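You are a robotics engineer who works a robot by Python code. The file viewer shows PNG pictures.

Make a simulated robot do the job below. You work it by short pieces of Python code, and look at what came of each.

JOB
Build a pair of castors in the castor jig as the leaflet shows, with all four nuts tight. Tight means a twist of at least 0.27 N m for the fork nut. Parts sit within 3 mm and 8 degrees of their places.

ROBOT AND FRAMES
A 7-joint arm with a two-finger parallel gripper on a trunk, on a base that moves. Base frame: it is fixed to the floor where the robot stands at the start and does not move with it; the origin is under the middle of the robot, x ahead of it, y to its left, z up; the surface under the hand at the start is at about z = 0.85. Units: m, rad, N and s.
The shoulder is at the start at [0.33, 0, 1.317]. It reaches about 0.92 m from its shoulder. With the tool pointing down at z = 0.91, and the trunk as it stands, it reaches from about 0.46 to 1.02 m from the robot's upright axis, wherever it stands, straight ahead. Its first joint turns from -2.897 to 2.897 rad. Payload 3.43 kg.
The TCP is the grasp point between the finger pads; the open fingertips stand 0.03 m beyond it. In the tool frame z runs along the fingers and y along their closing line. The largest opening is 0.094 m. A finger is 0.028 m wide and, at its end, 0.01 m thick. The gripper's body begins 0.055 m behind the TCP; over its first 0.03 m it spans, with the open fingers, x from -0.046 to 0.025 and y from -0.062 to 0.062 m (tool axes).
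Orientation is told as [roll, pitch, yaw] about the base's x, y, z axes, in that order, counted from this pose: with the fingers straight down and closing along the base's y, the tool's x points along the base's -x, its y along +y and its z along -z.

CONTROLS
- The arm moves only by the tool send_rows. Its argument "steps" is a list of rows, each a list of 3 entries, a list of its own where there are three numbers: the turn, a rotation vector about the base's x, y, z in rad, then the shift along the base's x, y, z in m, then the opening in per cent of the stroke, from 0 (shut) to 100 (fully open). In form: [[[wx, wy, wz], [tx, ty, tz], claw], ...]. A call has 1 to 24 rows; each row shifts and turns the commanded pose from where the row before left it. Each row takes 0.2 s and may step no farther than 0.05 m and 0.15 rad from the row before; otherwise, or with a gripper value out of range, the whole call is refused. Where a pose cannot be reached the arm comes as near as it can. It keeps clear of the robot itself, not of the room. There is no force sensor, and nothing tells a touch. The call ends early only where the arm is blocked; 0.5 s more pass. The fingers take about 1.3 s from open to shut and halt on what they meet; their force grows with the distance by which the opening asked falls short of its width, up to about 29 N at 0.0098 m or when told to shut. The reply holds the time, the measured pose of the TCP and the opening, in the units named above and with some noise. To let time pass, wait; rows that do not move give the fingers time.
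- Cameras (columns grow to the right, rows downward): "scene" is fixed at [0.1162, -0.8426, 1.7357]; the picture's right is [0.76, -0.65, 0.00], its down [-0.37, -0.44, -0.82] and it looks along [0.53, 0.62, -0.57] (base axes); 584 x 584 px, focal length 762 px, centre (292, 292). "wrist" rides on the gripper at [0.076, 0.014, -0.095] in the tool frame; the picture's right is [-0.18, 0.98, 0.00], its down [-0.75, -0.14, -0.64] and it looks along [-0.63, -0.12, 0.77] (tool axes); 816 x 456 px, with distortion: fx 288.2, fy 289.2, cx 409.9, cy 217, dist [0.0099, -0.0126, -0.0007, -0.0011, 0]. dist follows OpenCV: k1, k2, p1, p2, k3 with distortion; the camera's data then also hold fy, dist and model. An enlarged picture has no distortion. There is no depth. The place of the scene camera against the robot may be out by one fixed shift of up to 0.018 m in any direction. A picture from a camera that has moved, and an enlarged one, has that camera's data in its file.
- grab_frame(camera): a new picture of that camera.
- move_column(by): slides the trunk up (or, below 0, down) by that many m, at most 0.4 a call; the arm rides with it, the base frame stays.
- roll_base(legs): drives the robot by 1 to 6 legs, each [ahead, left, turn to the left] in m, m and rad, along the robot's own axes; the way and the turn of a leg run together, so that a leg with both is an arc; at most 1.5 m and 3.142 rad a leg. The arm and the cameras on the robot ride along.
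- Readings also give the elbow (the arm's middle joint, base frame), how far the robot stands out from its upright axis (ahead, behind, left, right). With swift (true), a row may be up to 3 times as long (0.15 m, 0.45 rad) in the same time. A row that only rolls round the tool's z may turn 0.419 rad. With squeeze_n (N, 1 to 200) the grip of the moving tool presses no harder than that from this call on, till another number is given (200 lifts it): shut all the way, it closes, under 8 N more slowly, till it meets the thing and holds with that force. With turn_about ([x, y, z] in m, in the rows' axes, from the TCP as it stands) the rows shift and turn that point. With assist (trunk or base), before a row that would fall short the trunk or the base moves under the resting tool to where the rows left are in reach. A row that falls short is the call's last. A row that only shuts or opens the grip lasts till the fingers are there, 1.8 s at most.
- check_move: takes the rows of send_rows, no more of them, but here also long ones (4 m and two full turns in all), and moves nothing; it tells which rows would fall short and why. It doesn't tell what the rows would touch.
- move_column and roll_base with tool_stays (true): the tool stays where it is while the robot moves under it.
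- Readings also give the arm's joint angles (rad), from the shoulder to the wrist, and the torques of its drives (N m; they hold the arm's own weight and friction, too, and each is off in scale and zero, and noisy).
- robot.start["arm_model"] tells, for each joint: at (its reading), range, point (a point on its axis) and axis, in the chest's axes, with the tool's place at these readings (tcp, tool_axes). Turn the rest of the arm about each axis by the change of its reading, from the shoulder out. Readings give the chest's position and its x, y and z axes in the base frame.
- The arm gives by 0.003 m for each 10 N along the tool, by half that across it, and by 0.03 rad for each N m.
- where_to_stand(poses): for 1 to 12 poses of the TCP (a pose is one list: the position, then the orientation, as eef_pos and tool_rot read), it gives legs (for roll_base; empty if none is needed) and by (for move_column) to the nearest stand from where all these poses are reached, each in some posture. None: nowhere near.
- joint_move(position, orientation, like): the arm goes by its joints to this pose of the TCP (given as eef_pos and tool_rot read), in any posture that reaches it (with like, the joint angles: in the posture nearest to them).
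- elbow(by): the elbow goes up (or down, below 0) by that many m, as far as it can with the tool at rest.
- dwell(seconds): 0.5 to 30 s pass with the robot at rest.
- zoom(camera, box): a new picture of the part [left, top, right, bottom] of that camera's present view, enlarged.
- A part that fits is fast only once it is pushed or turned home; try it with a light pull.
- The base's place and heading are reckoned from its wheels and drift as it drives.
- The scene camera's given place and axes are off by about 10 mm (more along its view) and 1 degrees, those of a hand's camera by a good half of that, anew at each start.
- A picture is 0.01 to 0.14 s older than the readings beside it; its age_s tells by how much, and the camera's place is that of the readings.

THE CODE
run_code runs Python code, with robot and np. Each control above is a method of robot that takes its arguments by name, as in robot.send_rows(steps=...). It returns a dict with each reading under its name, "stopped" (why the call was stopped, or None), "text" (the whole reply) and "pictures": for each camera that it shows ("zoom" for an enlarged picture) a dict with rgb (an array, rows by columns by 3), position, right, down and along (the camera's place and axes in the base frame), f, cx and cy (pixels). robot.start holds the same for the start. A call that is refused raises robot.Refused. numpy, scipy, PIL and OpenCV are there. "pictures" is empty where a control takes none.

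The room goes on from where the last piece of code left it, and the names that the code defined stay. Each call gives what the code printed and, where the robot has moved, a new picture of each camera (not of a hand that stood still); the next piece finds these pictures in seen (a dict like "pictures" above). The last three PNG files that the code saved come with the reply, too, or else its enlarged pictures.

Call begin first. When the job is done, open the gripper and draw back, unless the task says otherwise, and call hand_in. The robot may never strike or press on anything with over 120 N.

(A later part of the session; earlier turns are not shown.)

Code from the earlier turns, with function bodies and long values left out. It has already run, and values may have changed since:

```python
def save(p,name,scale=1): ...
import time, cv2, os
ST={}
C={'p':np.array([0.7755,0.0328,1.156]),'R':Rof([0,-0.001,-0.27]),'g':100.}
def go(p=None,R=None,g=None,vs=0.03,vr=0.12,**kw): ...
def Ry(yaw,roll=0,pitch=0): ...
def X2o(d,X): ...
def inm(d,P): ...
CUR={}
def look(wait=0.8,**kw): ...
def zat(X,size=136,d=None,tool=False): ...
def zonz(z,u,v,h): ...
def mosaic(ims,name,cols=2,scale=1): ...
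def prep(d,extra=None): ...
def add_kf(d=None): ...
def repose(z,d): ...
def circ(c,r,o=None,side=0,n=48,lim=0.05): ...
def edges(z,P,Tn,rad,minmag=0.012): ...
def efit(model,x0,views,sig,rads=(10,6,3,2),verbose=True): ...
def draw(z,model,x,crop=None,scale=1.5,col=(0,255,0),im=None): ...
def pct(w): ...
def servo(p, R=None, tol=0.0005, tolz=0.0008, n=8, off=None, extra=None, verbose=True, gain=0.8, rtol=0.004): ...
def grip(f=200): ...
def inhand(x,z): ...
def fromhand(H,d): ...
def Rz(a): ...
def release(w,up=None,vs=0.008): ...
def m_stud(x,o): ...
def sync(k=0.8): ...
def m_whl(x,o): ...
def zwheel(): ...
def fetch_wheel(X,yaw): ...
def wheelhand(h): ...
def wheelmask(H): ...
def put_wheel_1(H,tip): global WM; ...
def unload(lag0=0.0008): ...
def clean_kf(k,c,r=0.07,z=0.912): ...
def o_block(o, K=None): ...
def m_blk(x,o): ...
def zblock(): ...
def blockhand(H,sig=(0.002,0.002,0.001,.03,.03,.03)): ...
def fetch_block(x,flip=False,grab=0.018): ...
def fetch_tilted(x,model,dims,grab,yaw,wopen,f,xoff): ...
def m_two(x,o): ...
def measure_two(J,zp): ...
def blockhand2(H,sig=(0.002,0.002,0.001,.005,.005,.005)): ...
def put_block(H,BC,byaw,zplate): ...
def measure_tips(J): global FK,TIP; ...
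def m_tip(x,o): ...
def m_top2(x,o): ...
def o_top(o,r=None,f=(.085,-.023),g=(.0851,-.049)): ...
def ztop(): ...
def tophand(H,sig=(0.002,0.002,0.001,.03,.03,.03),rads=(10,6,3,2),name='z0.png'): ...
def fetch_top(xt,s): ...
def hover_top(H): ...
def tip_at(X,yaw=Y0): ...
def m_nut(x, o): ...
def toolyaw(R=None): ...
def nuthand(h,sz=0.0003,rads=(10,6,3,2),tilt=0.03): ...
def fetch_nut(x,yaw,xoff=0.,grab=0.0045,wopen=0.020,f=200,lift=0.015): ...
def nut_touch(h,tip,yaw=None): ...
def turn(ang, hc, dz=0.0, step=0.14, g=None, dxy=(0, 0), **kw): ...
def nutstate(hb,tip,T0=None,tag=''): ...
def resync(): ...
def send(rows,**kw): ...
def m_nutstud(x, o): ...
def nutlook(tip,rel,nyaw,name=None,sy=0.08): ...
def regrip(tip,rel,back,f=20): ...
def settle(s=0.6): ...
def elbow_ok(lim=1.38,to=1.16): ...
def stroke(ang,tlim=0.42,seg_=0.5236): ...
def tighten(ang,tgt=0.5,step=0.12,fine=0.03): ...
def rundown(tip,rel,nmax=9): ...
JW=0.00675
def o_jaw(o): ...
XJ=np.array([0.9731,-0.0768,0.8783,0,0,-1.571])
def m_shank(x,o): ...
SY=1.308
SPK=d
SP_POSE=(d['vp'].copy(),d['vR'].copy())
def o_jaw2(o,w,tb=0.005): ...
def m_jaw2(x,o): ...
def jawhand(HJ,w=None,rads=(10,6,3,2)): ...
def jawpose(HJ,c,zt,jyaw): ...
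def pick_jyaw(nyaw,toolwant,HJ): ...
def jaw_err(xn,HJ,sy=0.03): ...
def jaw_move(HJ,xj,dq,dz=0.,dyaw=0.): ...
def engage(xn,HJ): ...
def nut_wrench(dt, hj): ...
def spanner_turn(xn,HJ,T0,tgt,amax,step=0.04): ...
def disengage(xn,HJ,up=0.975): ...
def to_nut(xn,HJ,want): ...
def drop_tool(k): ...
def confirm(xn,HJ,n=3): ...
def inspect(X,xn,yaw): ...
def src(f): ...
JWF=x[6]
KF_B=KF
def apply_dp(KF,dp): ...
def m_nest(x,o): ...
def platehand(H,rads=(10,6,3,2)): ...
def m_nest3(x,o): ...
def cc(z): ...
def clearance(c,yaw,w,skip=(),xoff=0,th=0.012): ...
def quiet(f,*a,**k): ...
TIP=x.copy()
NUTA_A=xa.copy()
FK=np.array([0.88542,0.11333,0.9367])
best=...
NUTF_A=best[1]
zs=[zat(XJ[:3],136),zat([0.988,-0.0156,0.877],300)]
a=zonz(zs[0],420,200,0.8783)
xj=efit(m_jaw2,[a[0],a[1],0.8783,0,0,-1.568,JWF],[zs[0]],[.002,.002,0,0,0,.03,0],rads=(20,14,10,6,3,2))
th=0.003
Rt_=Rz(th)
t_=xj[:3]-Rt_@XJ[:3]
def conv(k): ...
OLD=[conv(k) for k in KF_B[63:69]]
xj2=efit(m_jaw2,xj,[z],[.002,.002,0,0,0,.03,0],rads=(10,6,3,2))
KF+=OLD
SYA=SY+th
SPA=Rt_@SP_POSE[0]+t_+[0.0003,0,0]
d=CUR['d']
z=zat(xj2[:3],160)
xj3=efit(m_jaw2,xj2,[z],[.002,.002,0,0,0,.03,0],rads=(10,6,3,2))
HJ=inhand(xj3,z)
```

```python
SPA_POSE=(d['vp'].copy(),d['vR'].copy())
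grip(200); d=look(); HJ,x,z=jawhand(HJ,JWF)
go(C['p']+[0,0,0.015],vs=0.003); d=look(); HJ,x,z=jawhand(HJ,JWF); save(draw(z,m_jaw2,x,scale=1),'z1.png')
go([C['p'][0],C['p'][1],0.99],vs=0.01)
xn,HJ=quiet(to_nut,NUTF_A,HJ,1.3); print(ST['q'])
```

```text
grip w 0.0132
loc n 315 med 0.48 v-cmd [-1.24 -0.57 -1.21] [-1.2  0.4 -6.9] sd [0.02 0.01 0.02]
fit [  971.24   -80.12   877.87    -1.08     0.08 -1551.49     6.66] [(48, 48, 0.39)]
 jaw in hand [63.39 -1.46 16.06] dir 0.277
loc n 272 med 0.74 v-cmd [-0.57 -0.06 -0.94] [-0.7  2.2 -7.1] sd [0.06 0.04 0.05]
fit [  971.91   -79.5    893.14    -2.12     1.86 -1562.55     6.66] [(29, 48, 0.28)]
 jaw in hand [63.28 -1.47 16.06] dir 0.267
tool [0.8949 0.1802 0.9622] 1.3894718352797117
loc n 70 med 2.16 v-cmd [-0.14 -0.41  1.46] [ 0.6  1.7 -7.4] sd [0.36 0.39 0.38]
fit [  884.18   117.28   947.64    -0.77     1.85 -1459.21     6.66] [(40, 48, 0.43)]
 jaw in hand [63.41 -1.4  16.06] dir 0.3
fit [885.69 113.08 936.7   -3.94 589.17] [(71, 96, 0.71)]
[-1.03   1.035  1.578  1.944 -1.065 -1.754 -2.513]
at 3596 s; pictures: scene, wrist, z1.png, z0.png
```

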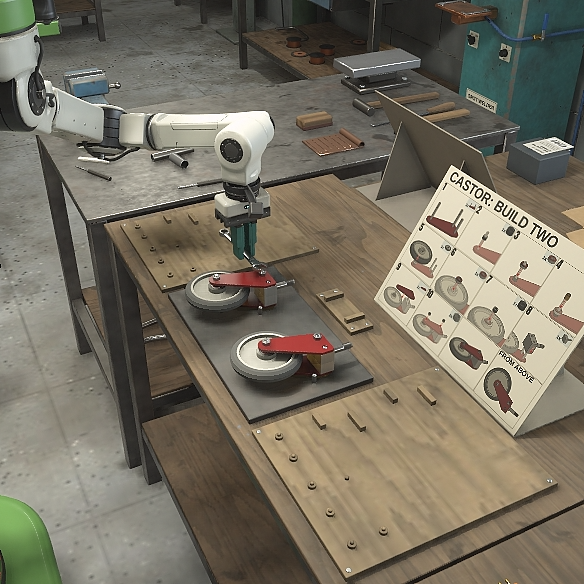

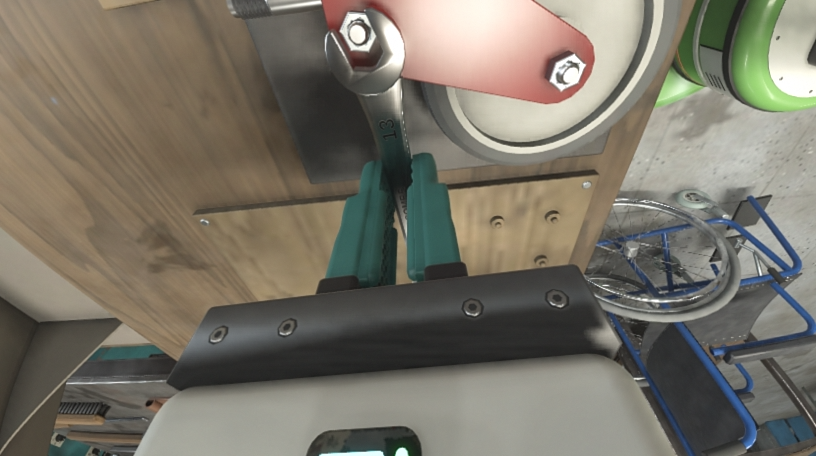

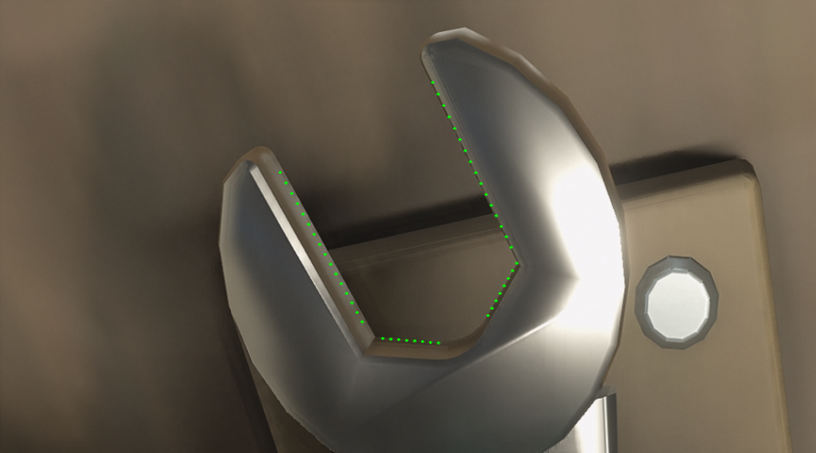

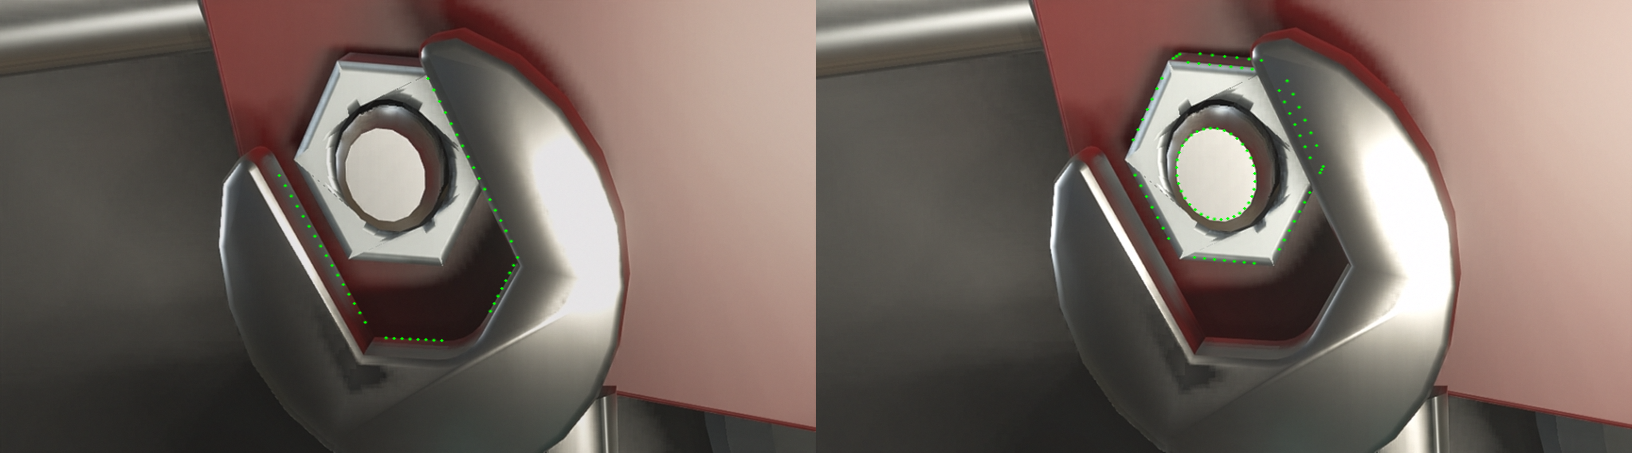

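```python
def setHJ(p,dir_):
    return (np.array(p),Ry(0).T@Rz(np.pi+dir_))
HJ=setHJ([0.06337,-0.00146,0.01606],0.274)
def tipscale():
    d=CUR['d']; za=zat(TIP,136); zb=zat(FK,136)
    mt=lambda x,o: circ(x[:3],0.00295,n=36)
    a=efit(mt,[*TIP[:2],0.937],[za],[.002,.002,0],rads=(16,10,6,3,2),verbose=False); b=efit(mt,[*FK[:2],0.937],[zb],[.002,.002,0],rads=(16,10,6,3,2),verbose=False)
    L=np.linalg.norm(a-b); hc=za['o'][2]-0.937; print('L %.2f'%(L*1e3),'tip z %.2f'%((za['o'][2]-hc*0.08806/L)*1e3),a,b)
    return [draw(za,mt,a,scale=1,crop=400),draw(zb,mt,b,scale=1,crop=400)]
d=look(); mosaic(tipscale(),'z0.png')
z=zat(xn[:3],136); efit(m_nutstud,xn,[z],[.0015,.0015,.002,.0003,.1],rads=(8,5,3,2))
```

```text
loc n 230 med 0.08 v-cmd [-0.07 -0.13  0.76] [ 0.4  1.7 -7.3] sd [0.06 0.05 0.03]
L 88.88 tip z 938.20 [0.8091 0.1585 0.937 ] [0.8856 0.1132 0.937 ]
fit [885.26 113.06 938.92  -3.97 606.33] [(73, 96, 0.16)]
at 3597 s; pictures: scene, wrist, z0.png
```

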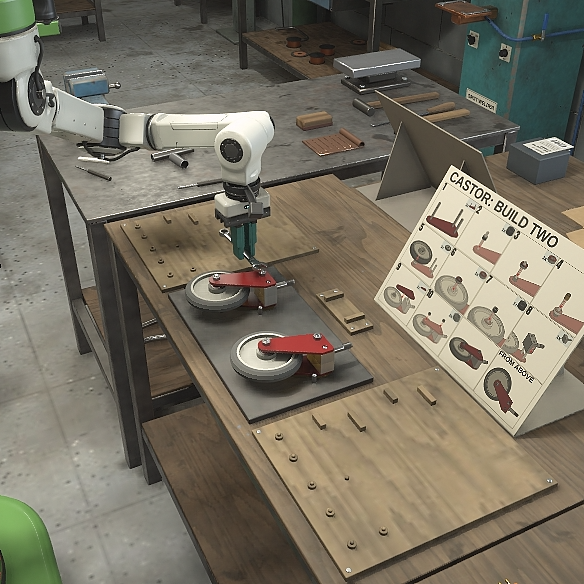

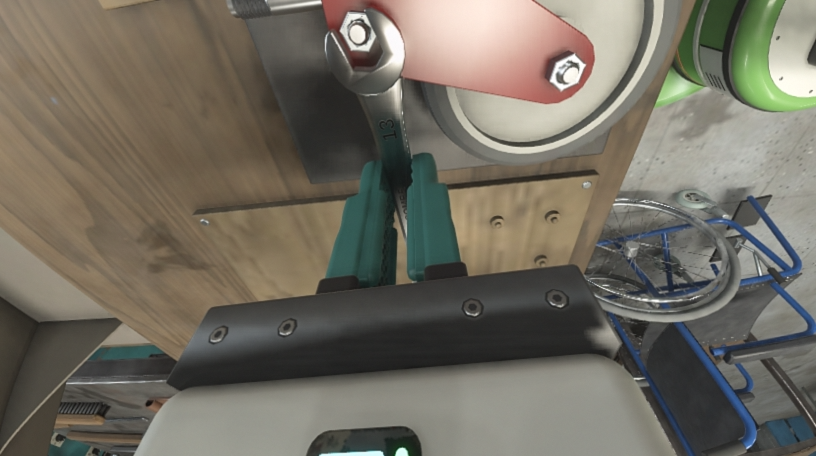

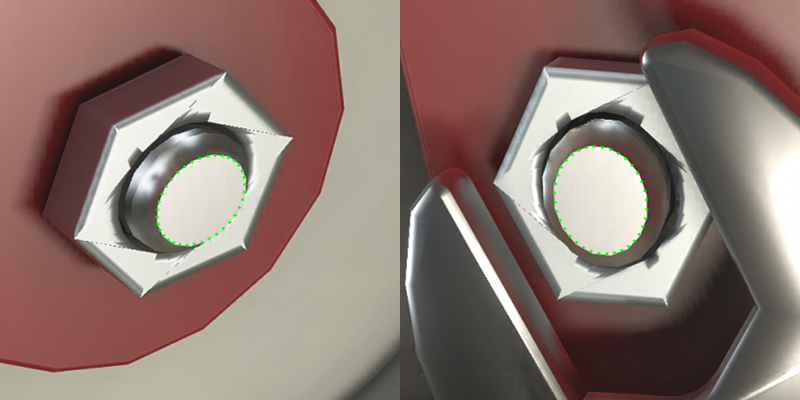

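```python
xn=np.array([0.8854,0.1131,0.9380,-0.00395,0.606])
ok,xn,T0=engage(xn,HJ); print(ok)
if ok:
    xn,done,t=spanner_turn(xn,HJ,T0,0.5,0.5,0.05)
```

```text
pre [14.77  0.15] dyaw 0.008 dz 2.81
 pre [15.35  0.34] dyaw 0.007 dz 0.44
 pre [14.47  0.25] dyaw 0.003 dz 0.45
 in [13.53  0.09] dyaw -0.008 dz 0.29 F [-1.4 -0.7  0.4]
 in [12.13  0.06] dyaw -0.009 dz 0.15 F [-2.  -1.2  0.8]
 in [10.67  0.09] dyaw -0.014 dz 0.20 F [-1.  -2.1  0.7]
 in [9.25 0.09] dyaw -0.006 dz 0.15 F [-1.5 -1.2 -0.4]
 in [8.51 0.3 ] dyaw -0.006 dz 0.12 F [ 0.1 -0.3 -0. ]
 in [7.1  0.12] dyaw -0.007 dz 0.09 F [-0.3 -0.9  0.9]
 in [5.46 0.08] dyaw -0.007 dz 0.01 F [-0.7 -1.3 -0.4]
 in [3.8  0.07] dyaw -0.006 dz -0.01 F [-1.  -2.2  0.3]
 in [3.14 0.05] dyaw -0.002 dz 0.19 F [-0.6 -2.7 -1.5]
 in [1.03 0.05] dyaw -0.001 dz 0.30 F [-0.6 -1.2 -2. ]
 in [0.69 0.05] dyaw -0.002 dz -0.00 F [-2.7 -2.2 -1.1]
True
 0.05 nut turned 0.011 T 0.03 t7 -0.03 F [-0.2 -0.9 -1.3] q [0.7 0.2] w 0.0132
 0.10 nut turned 0.035 T 0.19 t7 0.05 F [-1.  -2.  -3.1] q [0.7 0.4] w 0.0132
 0.15 nut turned 0.079 T 0.21 t7 0.11 F [-0.2 -1.7 -1.3] q [0.8 0.4] w 0.0132
 0.20 nut turned 0.125 T 0.26 t7 0.19 F [ 0.4 -1.1 -1.5] q [0.8 0.5] w 0.0132
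 0.25 nut turned 0.175 T 0.28 t7 0.15 F [ 0.3 -2.1 -2.3] q [0.8 0.5] w 0.0132
 0.30 nut turned 0.225 T 0.24 t7 0.13 F [ 0.5 -1.9 -2. ] q [0.8 0.5] w 0.0132
 0.35 nut turned 0.277 T 0.20 t7 0.09 F [-0.2 -1.7 -2.3] q [0.9 0.6] w 0.0132
 0.40 nut turned 0.323 T 0.32 t7 0.12 F [-0.9 -3.1 -2.3] q [0.9 0.3] w 0.0132
 0.45 nut turned 0.366 T 0.34 t7 0.08 F [-0.4 -4.2 -2.6] q [0.9 0.3] w 0.0132
 0.50 nut turned 0.432 T 0.32 t7 0.12 F [ 0.  -3.3 -2.8] q [0.9 0.3] w 0.0132
 0.55 nut turned 0.467 T 0.35 t7 0.11 F [ 0.9 -4.2 -4.5] q [0.9 0.3] w 0.0132
at 3678 s; pictures: scene, wrist, z1.png
```

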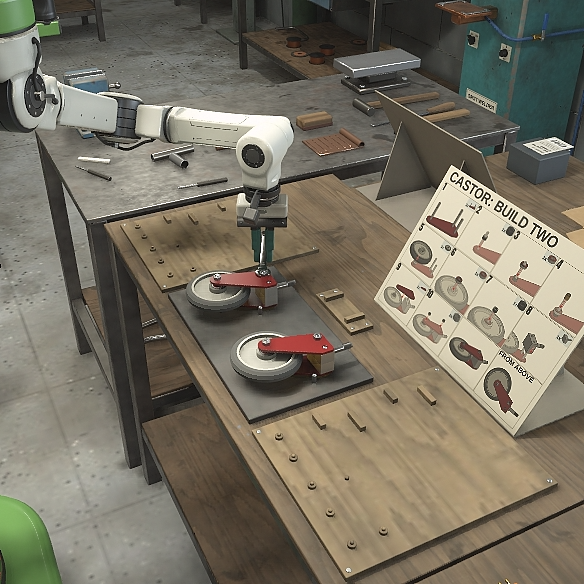

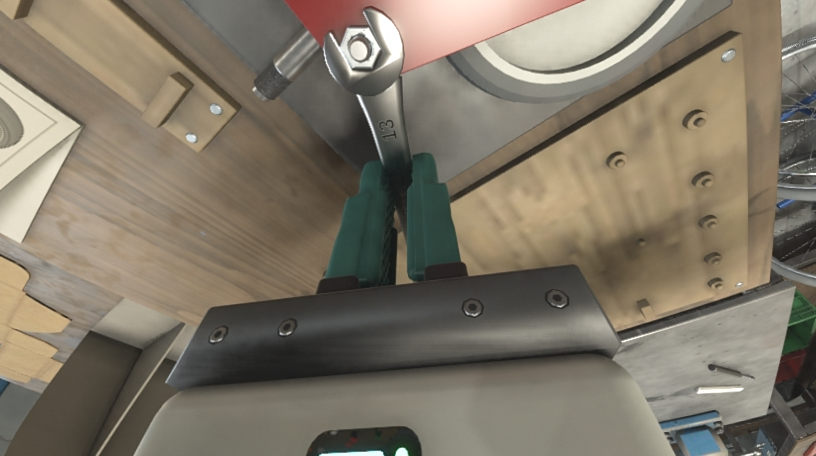

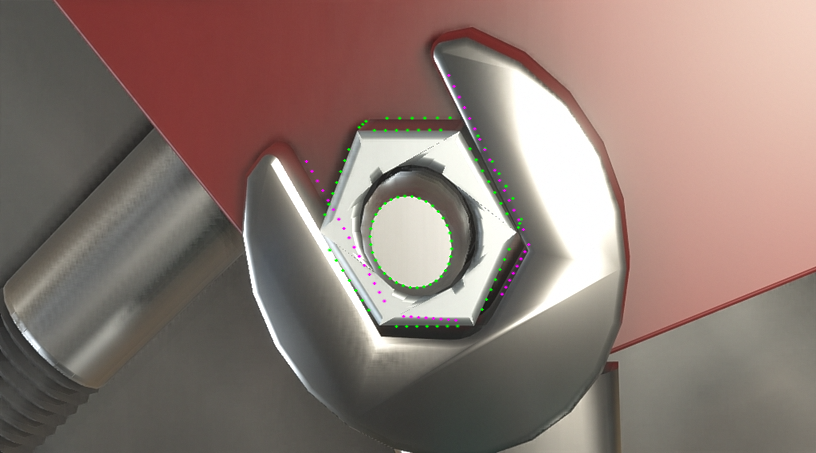

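```python
d=CUR['d']; add_kf(); clean_kf(d,TIP); clean_kf(d,FK,0.05,0.92); clean_kf(d,(FK+TIP)/2,0.04,0.927); drop_tool(d)
xn,done,t=spanner_turn(xn,HJ,T0,0.6,0.7,0.04); print(toolyaw(),ST['q'])
```

```text
200 of 209
171 of 200
171 of 171
 0.04 nut turned 0.038 T 0.32 t7 0.12 F [ 1.  -3.5 -3.4] q [0.9 0.3] w 0.0132
 0.08 nut turned 0.099 T 0.35 t7 0.14 F [ 0.8 -3.6 -2.5] q [0.9 0.3] w 0.0132
 0.12 nut turned 0.138 T 0.43 t7 0.18 F [-0.5 -3.9 -3. ] q [0.9 0.3] w 0.0132
 0.16 nut turned 0.174 T 0.35 t7 0.16 F [ 0.4 -3.3 -5. ] q [0.9 0.3] w 0.0132
 0.20 nut turned 0.217 T 0.40 t7 0.09 F [-0.1 -5.1 -3.5] q [0.9 0.3] w 0.0132
 0.24 nut turned 0.262 T 0.43 t7 0.14 F [ 0.1 -4.7 -3.1] q [0.9 0.3] w 0.0132
 0.28 nut turned 0.300 T 0.36 t7 0.09 F [ 0.6 -4.6 -3.3] q [0.9 0.3] w 0.0132
 0.32 nut turned 0.343 T 0.46 t7 0.19 F [ 1.1 -4.8 -3.3] q [1.  0.4] w 0.0132
 0.36 nut turned 0.384 T 0.43 t7 0.14 F [ 0.5 -4.9 -4.9] q [0.9 0.4] w 0.0132
 0.40 nut turned 0.428 T 0.46 t7 0.10 F [-0.1 -5.7 -3.5] q [0.9 0.3] w 0.0132
 0.44 nut turned 0.470 T 0.45 t7 0.12 F [ 0.5 -5.4 -4. ] q [1.  0.3] w 0.0132
 0.48 nut turned 0.503 T 0.47 t7 0.21 F [ 2.  -4.9 -6. ] q [1.  0.4] w 0.0133
 0.52 nut turned 0.545 T 0.49 t7 0.19 F [ 2.1 -5.5 -6.2] q [1.  0.3] w 0.0133
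 0.56 nut turned 0.588 T 0.45 t7 0.20 F [ 2.3 -4.7 -5.9] q [1.  0.4] w 0.0133
 0.60 nut turned 0.622 T 0.47 t7 0.25 F [ 2.1 -4.1 -6.4] q [1.  0.5] w 0.0133
 0.64 nut turned 0.675 T 0.47 t7 0.19 F [ 1.1 -4.9 -4.6] q [1.  0.5] w 0.0133
 0.68 nut turned 0.714 T 0.52 t7 0.28 F [ 3.2 -4.8 -7.6] q [1.1 0.5] w 0.0133
 0.72 nut turned 0.739 T 0.48 t7 0.23 F [ 1.  -4.4 -6.5] q [1.  0.6] w 0.0133
0.12228960558263531 [-0.784  1.208  1.651  1.665 -1.199 -1.532 -1.295]
at 3751 s; pictures: scene, wrist, z1.png
```

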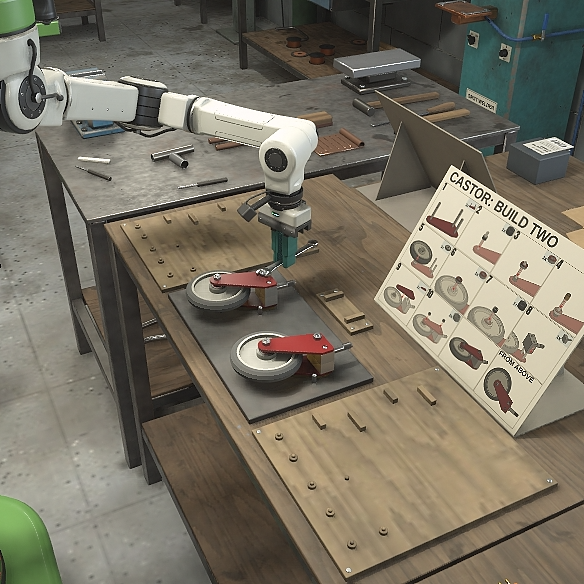

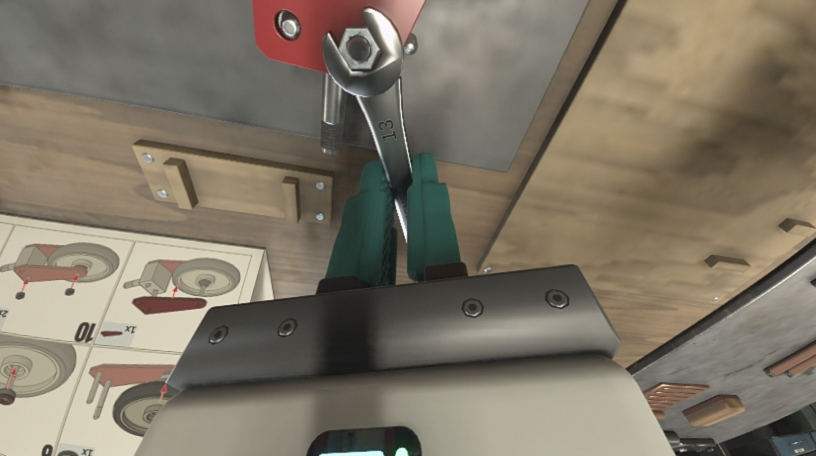

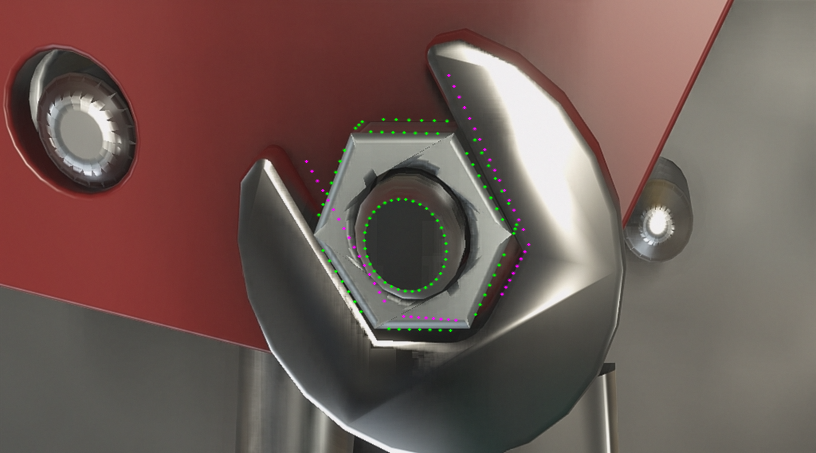

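```python
confirm(xn,HJ)
xn=disengage(xn,HJ,0.975); print(xn)
d=look(); z=zat(HJ[0]+[0.002,0,0.002],160,tool=True); x0=fromhand(HJ,d)
x=efit(m_jaw2,[*x0,JWF],[z],[.001,.001,0,0,0,.04,.0004],rads=(14,10,6,3,2)); H_=inhand(x,z); print(H_[0]*1e3,(x[5]-toolyaw(z['tR']))%(2*np.pi)-np.pi)
save(draw(z,m_jaw2,x,scale=1),'z0.png')
k0=[k for k in KF if abs(k['w']-0.0132)<0.0003][0]
ims=[cv2.resize(s['pic']['rgb'][0:200,300:450],None,fx=3.5,fy=3.5,interpolation=cv2.INTER_CUBIC) for s in (k0,CUR['d'])]
ims.append(((ims[0].astype(int)+ims[1])//2).astype(np.uint8))
save(np.hstack(ims),'z1.png')
```

```text
backed 0.03 loaded minus now: T 0.49 t7 0.19 F [-2.2  4.5 -0.7]
  backed 0.06 loaded minus now: T 0.50 t7 0.21 F [-0.3  4.6  0.6]
  backed 0.09 loaded minus now: T 0.48 t7 0.20 F [0.3 4.5 0.5]
[ 0.8857  0.1129  0.938  -0.004  -0.5944]
loc n 144 med 0.79 v-cmd [-0.46 -1.08 -0.6 ] [-0.6 -0.5 -6. ] sd [0.23 0.3  0.18]
fit [  901.88   119.36   958.34    -0.08    -1.61 -2671.6      6.65] [(45, 48, 0.47)]
[63.2038 -1.7485 16.0603] 0.2884137271903331
at 3781 s; pictures: scene, wrist, z0.png, z1.png
```

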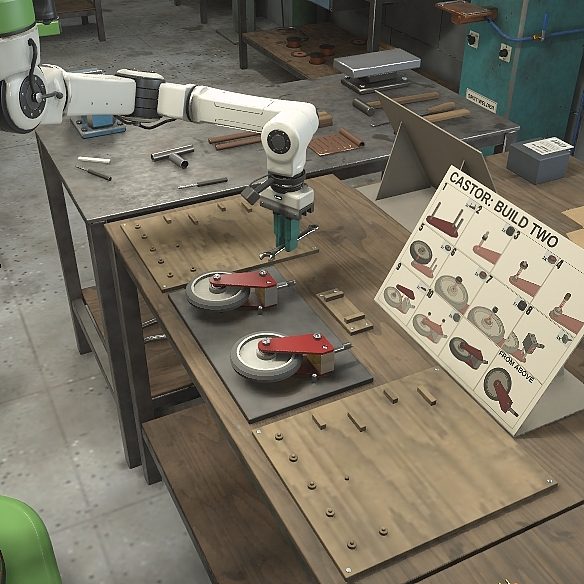

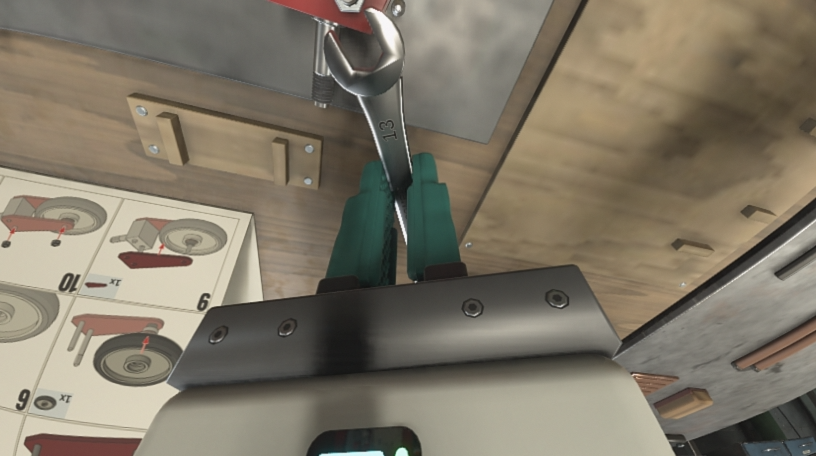

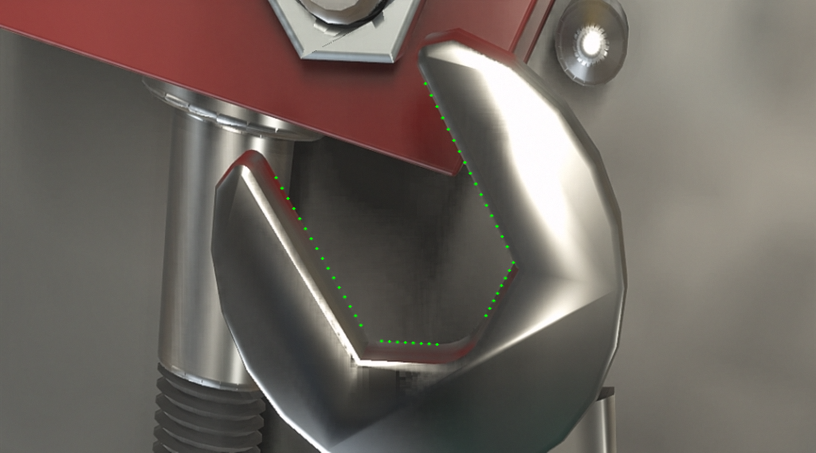

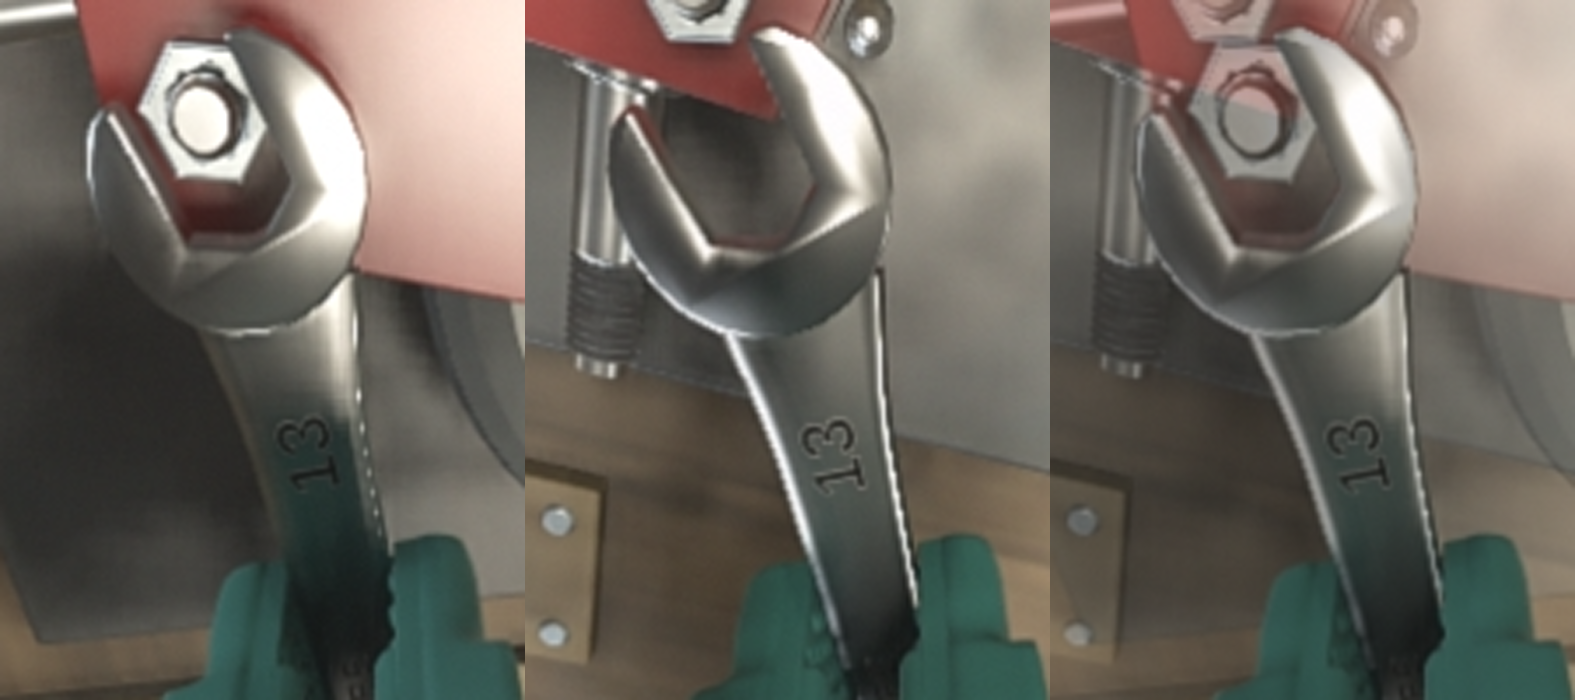

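```python
HJk=setHJ([0.06335,-0.0016,0.0156],0.28)
go([C['p'][0],C['p'][1],0.985],vs=0.01); elbow_ok()
xn,_=quiet(to_nut,xn,HJk,1.2); HJ=HJk
tipscale()
ok,xn,T0=engage(xn,HJ); print(ok)
if ok:
    xn,done,t=spanner_turn(xn,HJ,T0,0.62,0.6,0.04); print(toolyaw(),ST['q'])
```

```text
tool [0.9062 0.177  0.9631] 1.2200383991577428
loc n 272 med 1.27 v-cmd [ 0.97 -1.96 -0.02] [-1.6 -6.3 -4.5] sd [0.12 0.09 0.06]
fit [  886.85   114.98   947.45     3.94    -6.11 -1647.       6.66] [(47, 48, 0.48)]
 jaw in hand [63.38 -1.68 15.6 ] dir 0.279
fit [ 885.73  113.51  938.     -4.41 -601.68] [(44, 96, 1.04)]
L 88.07 tip z 937.01 [0.8098 0.1576 0.937 ] [0.8854 0.1125 0.937 ]
 pre [15.48  0.56] dyaw 0.016 dz 4.45
 pre [15.56 -0.59] dyaw 0.008 dz -0.14
 pre [15.33 -0.17] dyaw 0.001 dz 0.68
 pre [15.34 -0.38] dyaw 0.005 dz 0.02
 pre [14.59  0.06] dyaw 0.006 dz 0.45
 in [13.61  0.56] dyaw 0.010 dz -0.34 F [ 1.3  0.2 -0.7]
 in [12.79  0.08] dyaw 0.022 dz -0.27 F [-0.9  1.9  0.6]
 in [10.9  -0.46] dyaw 0.026 dz -0.11 F [ 1.3  1.4 -0.3]
 in [ 9.59 -0.2 ] dyaw 0.015 dz -0.24 F [-1.6  1.4  0.5]
 in [8.4  0.72] dyaw 0.010 dz -0.38 F [-1.3  1.8 -0.2]
 in [7.9  0.29] dyaw 0.015 dz 0.01 F [ 0.7  0.7 -1.4]
 in [5.77 0.3 ] dyaw 0.004 dz 0.03 F [-0.7 -0.2  0.4]
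 in [5.11 0.33] dyaw 0.021 dz 0.34 F [0.2 1.1 0.6]
 in [2.82 0.32] dyaw 0.017 dz -0.30 F [ 0.9  2.4 -1.4]
 in [2.17 0.34] dyaw 0.009 dz 0.02 F [-0.5  1.5 -1.3]
 in [0.92 0.34] dyaw -0.007 dz 0.47 F [-1.7  1.2 -0.5]
 in [0.85 0.18] dyaw -0.015 dz 0.12 F [-4.3 -0.9  0.6]
True
 0.04 nut turned -0.010 T 0.26 t7 0.15 F [-4.3 -0.7  0.8] q [0.8 0.3] w 0.0132
 0.08 nut turned 0.004 T 0.45 t7 0.32 F [-3.1 -1.3  0. ] q [0.9 0.7] w 0.0133
 0.12 nut turned 0.034 T 0.53 t7 0.36 F [-4.8 -1.5  1.2] q [1.1 0.5] w 0.0133
 0.16 nut turned 0.005 T 0.55 t7 0.25 F [-4.9 -3.6  0.5] q [1.3 1.1] w 0.0133
 0.20 nut turned 0.109 T 0.59 t7 0.30 F [-5.4 -3.3 -1.1] q [1.  0.5] w 0.0133
 0.24 nut turned 0.158 T 0.65 t7 0.25 F [-5.5 -5.1  0.4] q [1.  0.6] w 0.0133
1.0060196139627438 [-0.955  1.115  1.632  1.831 -1.117 -1.635 -2.145]
at 3852 s; pictures: scene, wrist, z0.png, z1.png
```

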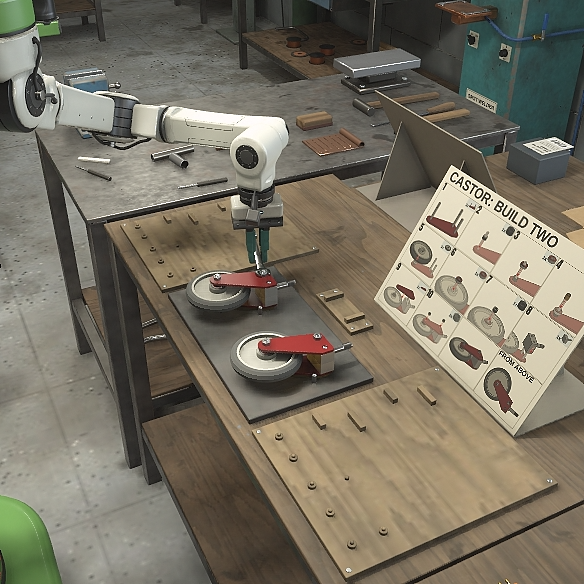

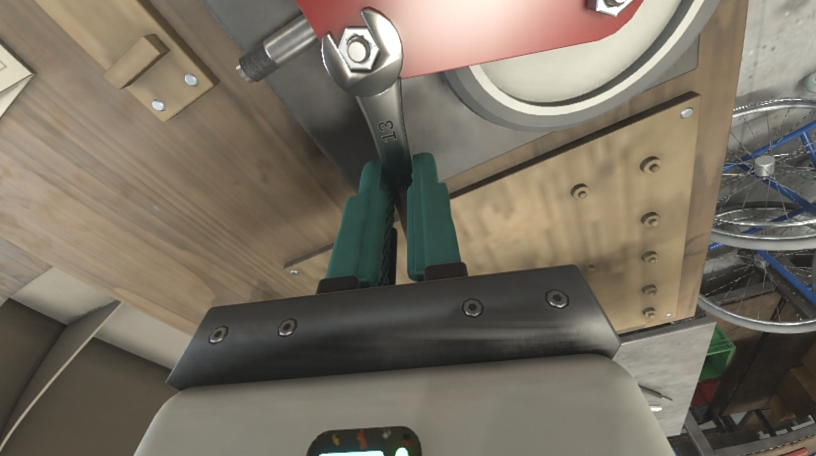

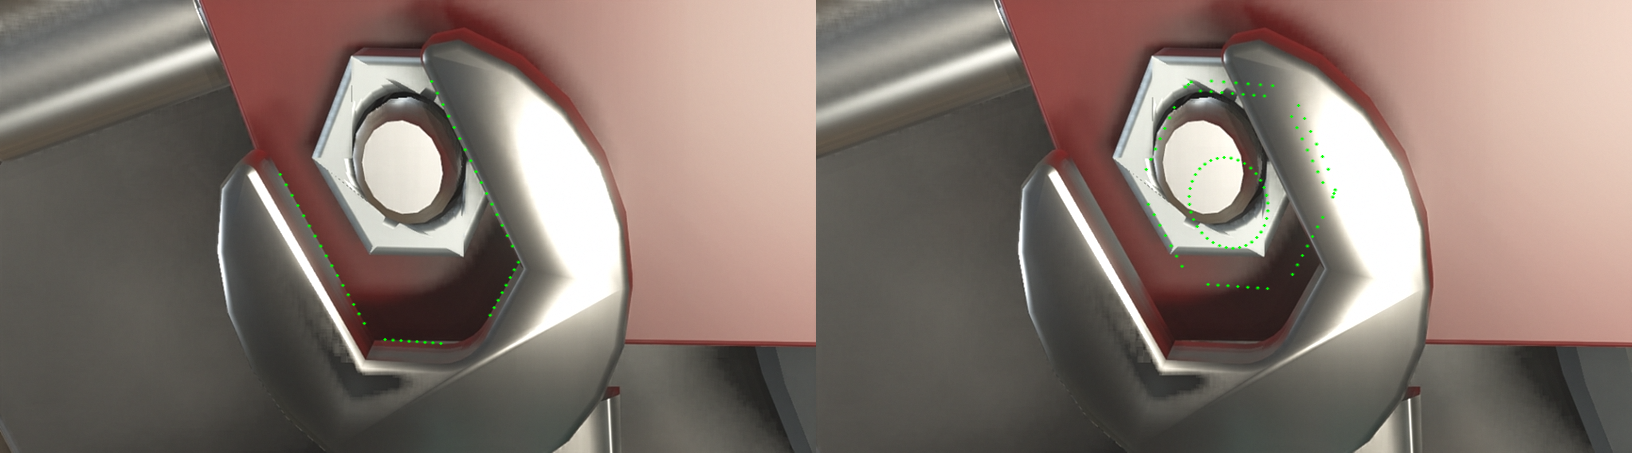

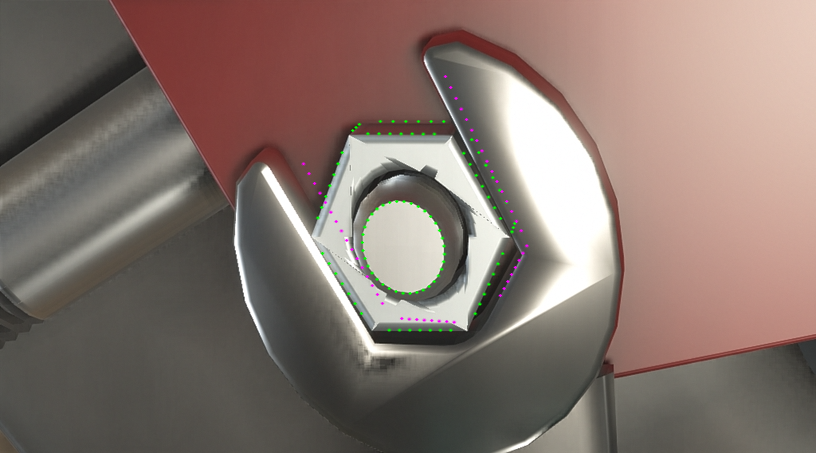

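```python
print(np.round(KF[-1]['cp'],3)); KF.pop()
xn,done,t=spanner_turn(xn,HJ,T0,0.72,0.05,0.025)
confirm(xn,HJ)
NUTF_A=disengage(xn,HJ,0.985); print(NUTF_A)
d=look(); z=zat(HJ[0]+[0.002,0,0.002],160,tool=True); x0=fromhand(HJ,d)
x=efit(m_jaw2,[*x0,JWF],[z],[.001,.001,0,0,0,.04,.0004],rads=(14,10,6,3,2)); H_=inhand(x,z); print(H_[0]*1e3,(x[5]-toolyaw(z['tR']))%(2*np.pi)-np.pi)
save(draw(z,m_jaw2,x,scale=1),'z0.png')
ims=[cv2.resize(s['pic']['rgb'][0:200,300:450],None,fx=3.5,fy=3.5,interpolation=cv2.INTER_CUBIC) for s in (k0,CUR['d'])]
ims.append(((ims[0].astype(int)+ims[1])//2).astype(np.uint8))
save(np.hstack(ims),'z1.png')
```

```text
[0.907 0.176 0.963]
 0.03 nut turned 0.017 T 0.85 t7 0.45 F [-4.7 -5.4 -1.4] q [1.  0.8] w 0.0133
  backed 0.03 loaded minus now: T 0.58 t7 0.30 F [-3.6  2.7 -0.7]
  backed 0.06 loaded minus now: T 0.77 t7 0.39 F [-5.   3.2 -1.7]
  backed 0.09 loaded minus now: T 0.76 t7 0.38 F [-4.9  3.5 -1.5]
[ 0.8853  0.1111  0.938  -0.0044 -0.7394]
loc n 213 med 0.71 v-cmd [ 0.31 -0.47  1.3 ] [  5.7   0.1 -10.7] sd [0.2  0.21 0.1 ]
fit [  889.98   127.84   970.38     4.03     5.09 -1785.93     6.69] [(47, 48, 0.15)]
[63.2296 -1.7784 15.6001] 0.2815663659797236
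at 3886 s; pictures: scene, wrist, z0.png, z1.png
```

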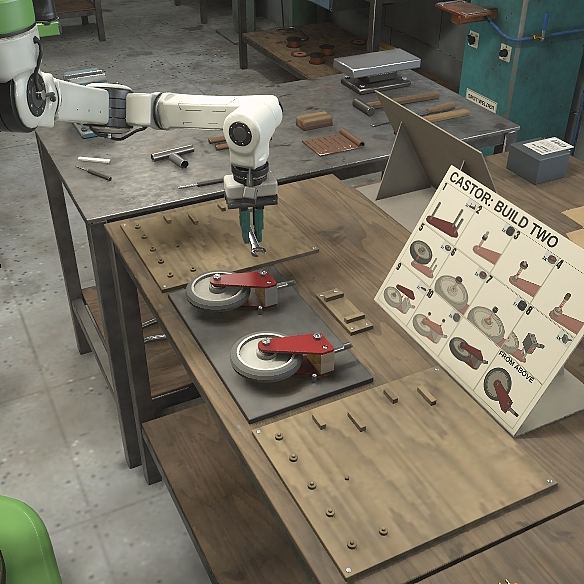

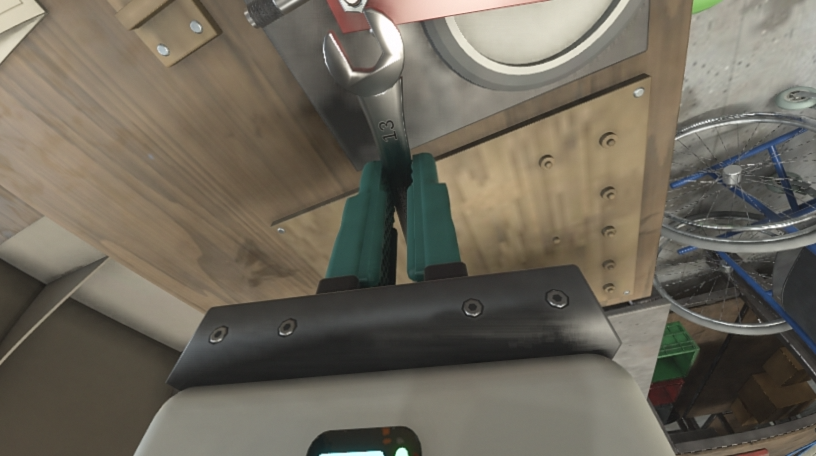

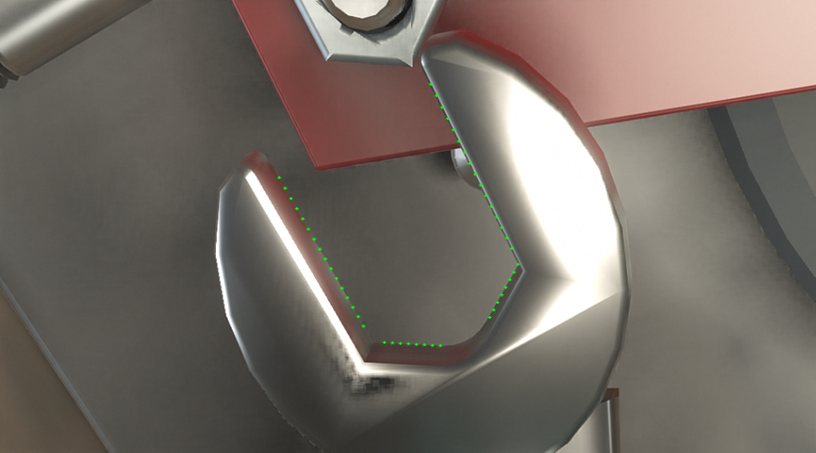

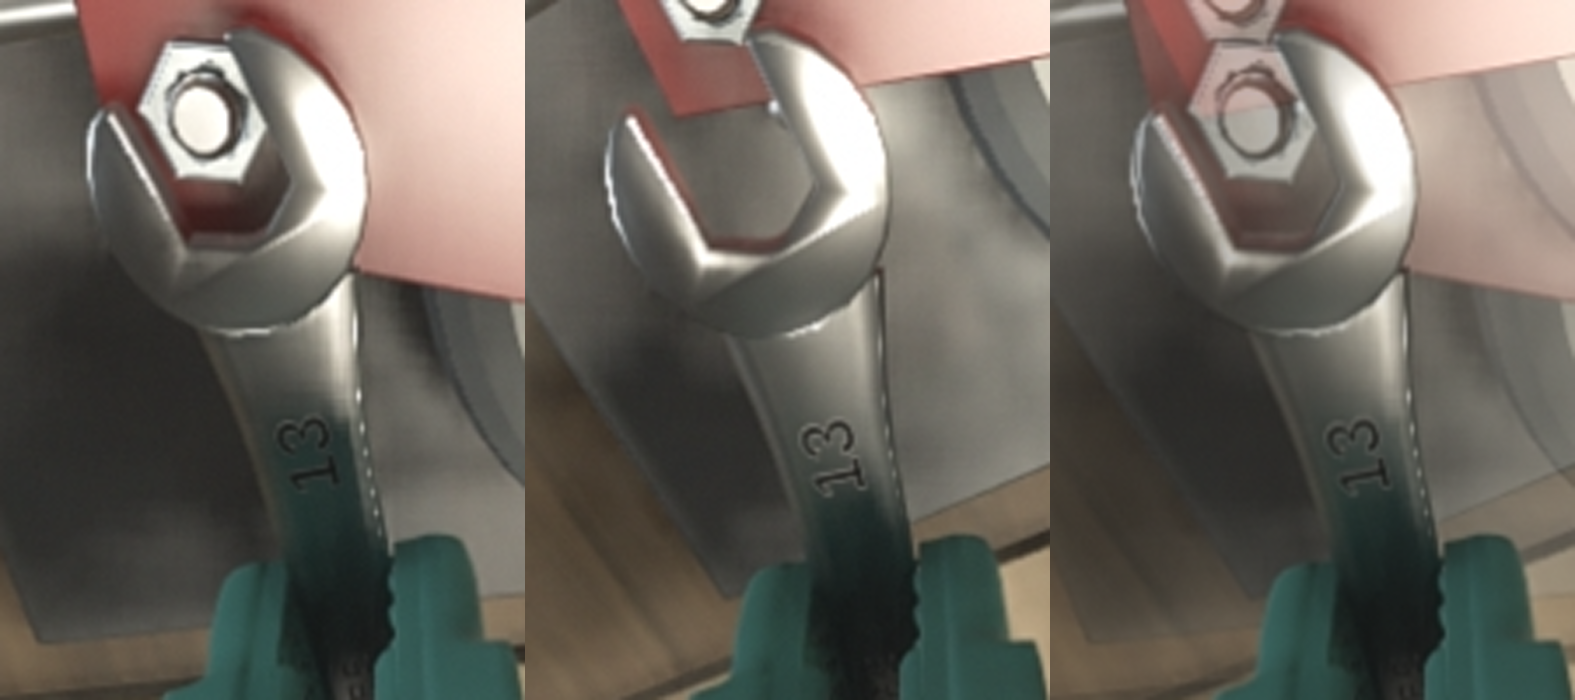

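```python
HJk=setHJ([0.06335,-0.00165,0.0152],0.28); HJ=HJk
elbow_ok()
xa,_=quiet(to_nut,NUTA_A,HJk,0.9)
d=look(); mosaic(tipscale(),'z1.png')
z=zat(xa[:3],136); efit(m_nutstud,xa,[z],[.0015,.0015,.002,.0003,.1],rads=(8,5,3,2)); print(ST['q'])
```

```text
tool [0.8512 0.2114 0.9622] 0.8522333120538954
loc n 66 med 1.92 v-cmd [-0.95  0.02  0.78] [ 2.3 -1.6 -4.8] sd [0.29 0.33 0.26]
fit [  809.62   162.91   947.58     3.1      1.21 -2011.08     6.66] [(48, 48, 0.32)]
 jaw in hand [63.31 -1.71 15.2 ] dir 0.283
fit [808.73 159.4  937.48  -3.06  73.98] [(49, 96, 0.83)]
loc n 241 med 0.08 v-cmd [-0.48  0.02  0.38] [ 2.3 -1.6 -4.8] sd [0.05 0.04 0.02]
L 89.84 tip z 939.56 [0.8086 0.1593 0.937 ] [0.8854 0.1127 0.937 ]
fit [808.68 159.47 937.78  -3.29  97.65] [(53, 96, 1.04)]
[-1.154  1.131  1.726  2.103 -1.112 -1.667 -2.07 ]
at 3890 s; pictures: scene, wrist, z0.png, z1.png
```

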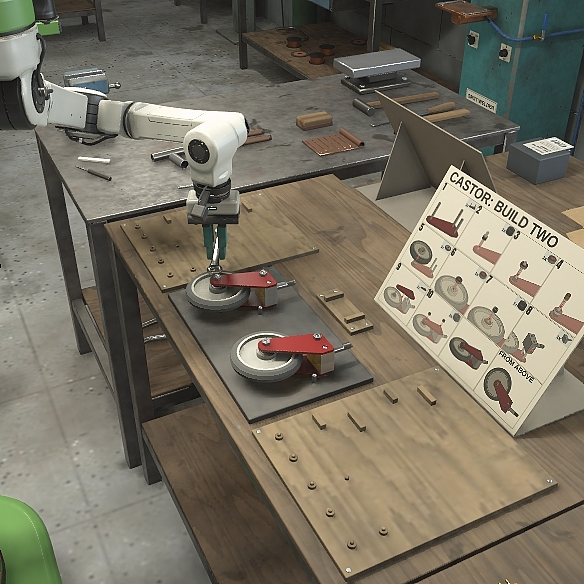

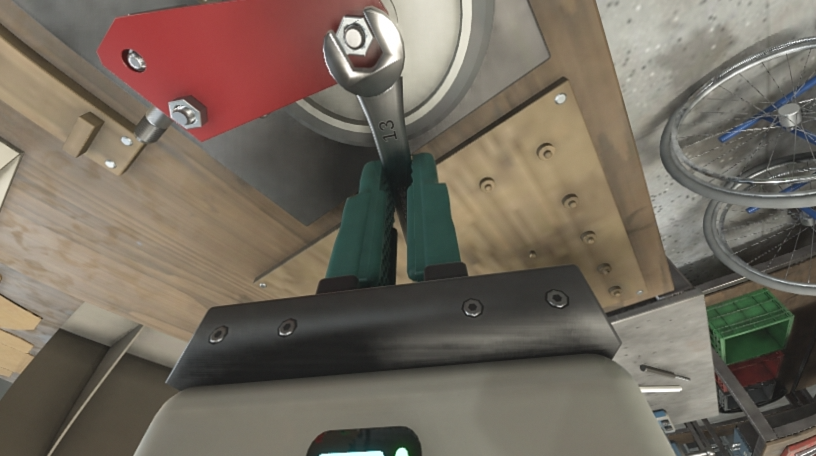

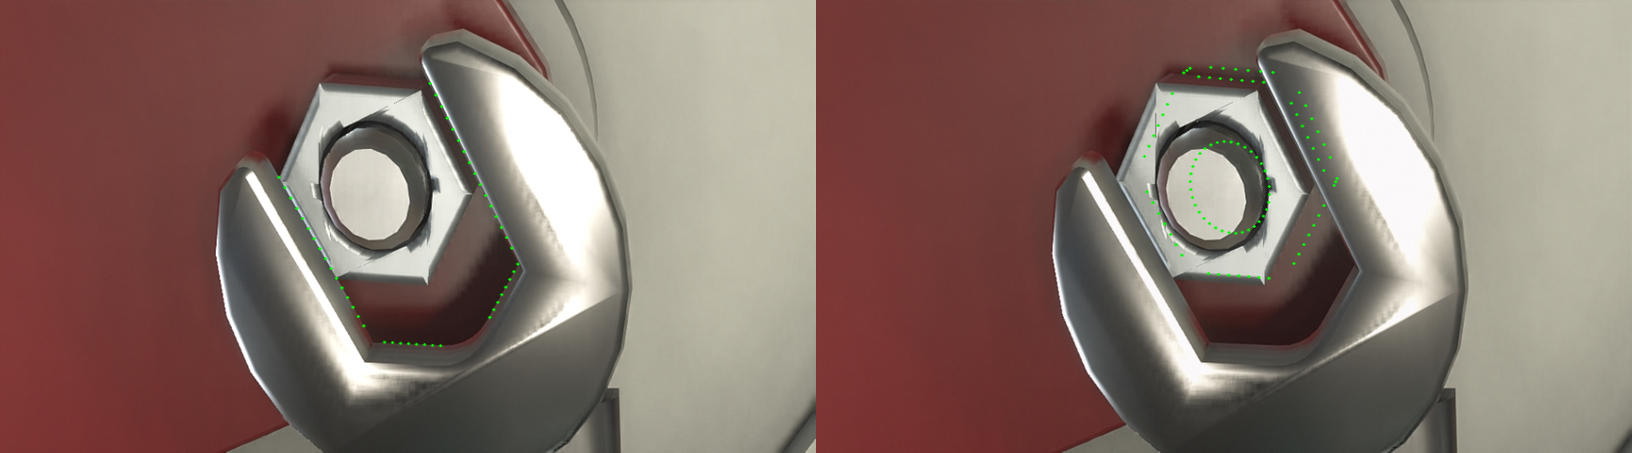

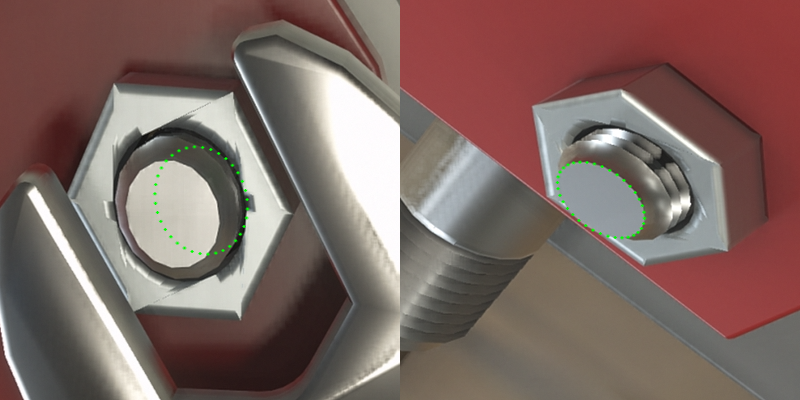

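```python
def bestnut(xn,z,dys=(0,),span=0.002):
    best=None
    for dx in np.arange(-span,span+1e-6,0.001):
        for dy in np.arange(-span,span+1e-6,0.001):
            for dw in dys:
                x=efit(m_nutstud,xn+[dx,dy,0,0,dw],[z],[.0015,.0015,0,.0003,.1],rads=(10,5,2),verbose=False)
                P,Tn,w=m_nutstud(x,z['o']); E,n,ww=edges(z,P,Tn,1.5); sc=(ww*w).sum()
                if best is None or sc>best[0]: best=(sc,x)
    return best[1]
z=zat(NUTA_A[:3],136); xa=bestnut(NUTA_A,z); print(xa)
TIP=xa[:3].copy(); tipscale()
efit(m_nutstud,xa,[z],[.0015,.0015,.002,.0003,.1],rads=(8,5,3,2))
save(draw(z,m_nutstud,xa,scale=1),'z0.png')
```

```text
[ 0.8102  0.1583  0.9375 -0.0038  0.0774]
L 87.78 tip z 936.60 [0.8103 0.1582 0.937 ] [0.8854 0.1127 0.937 ]
fit [810.25 158.25 937.49  -3.2   75.95] [(89, 96, 0.27)]
at 3890 s; pictures: z0.png
```

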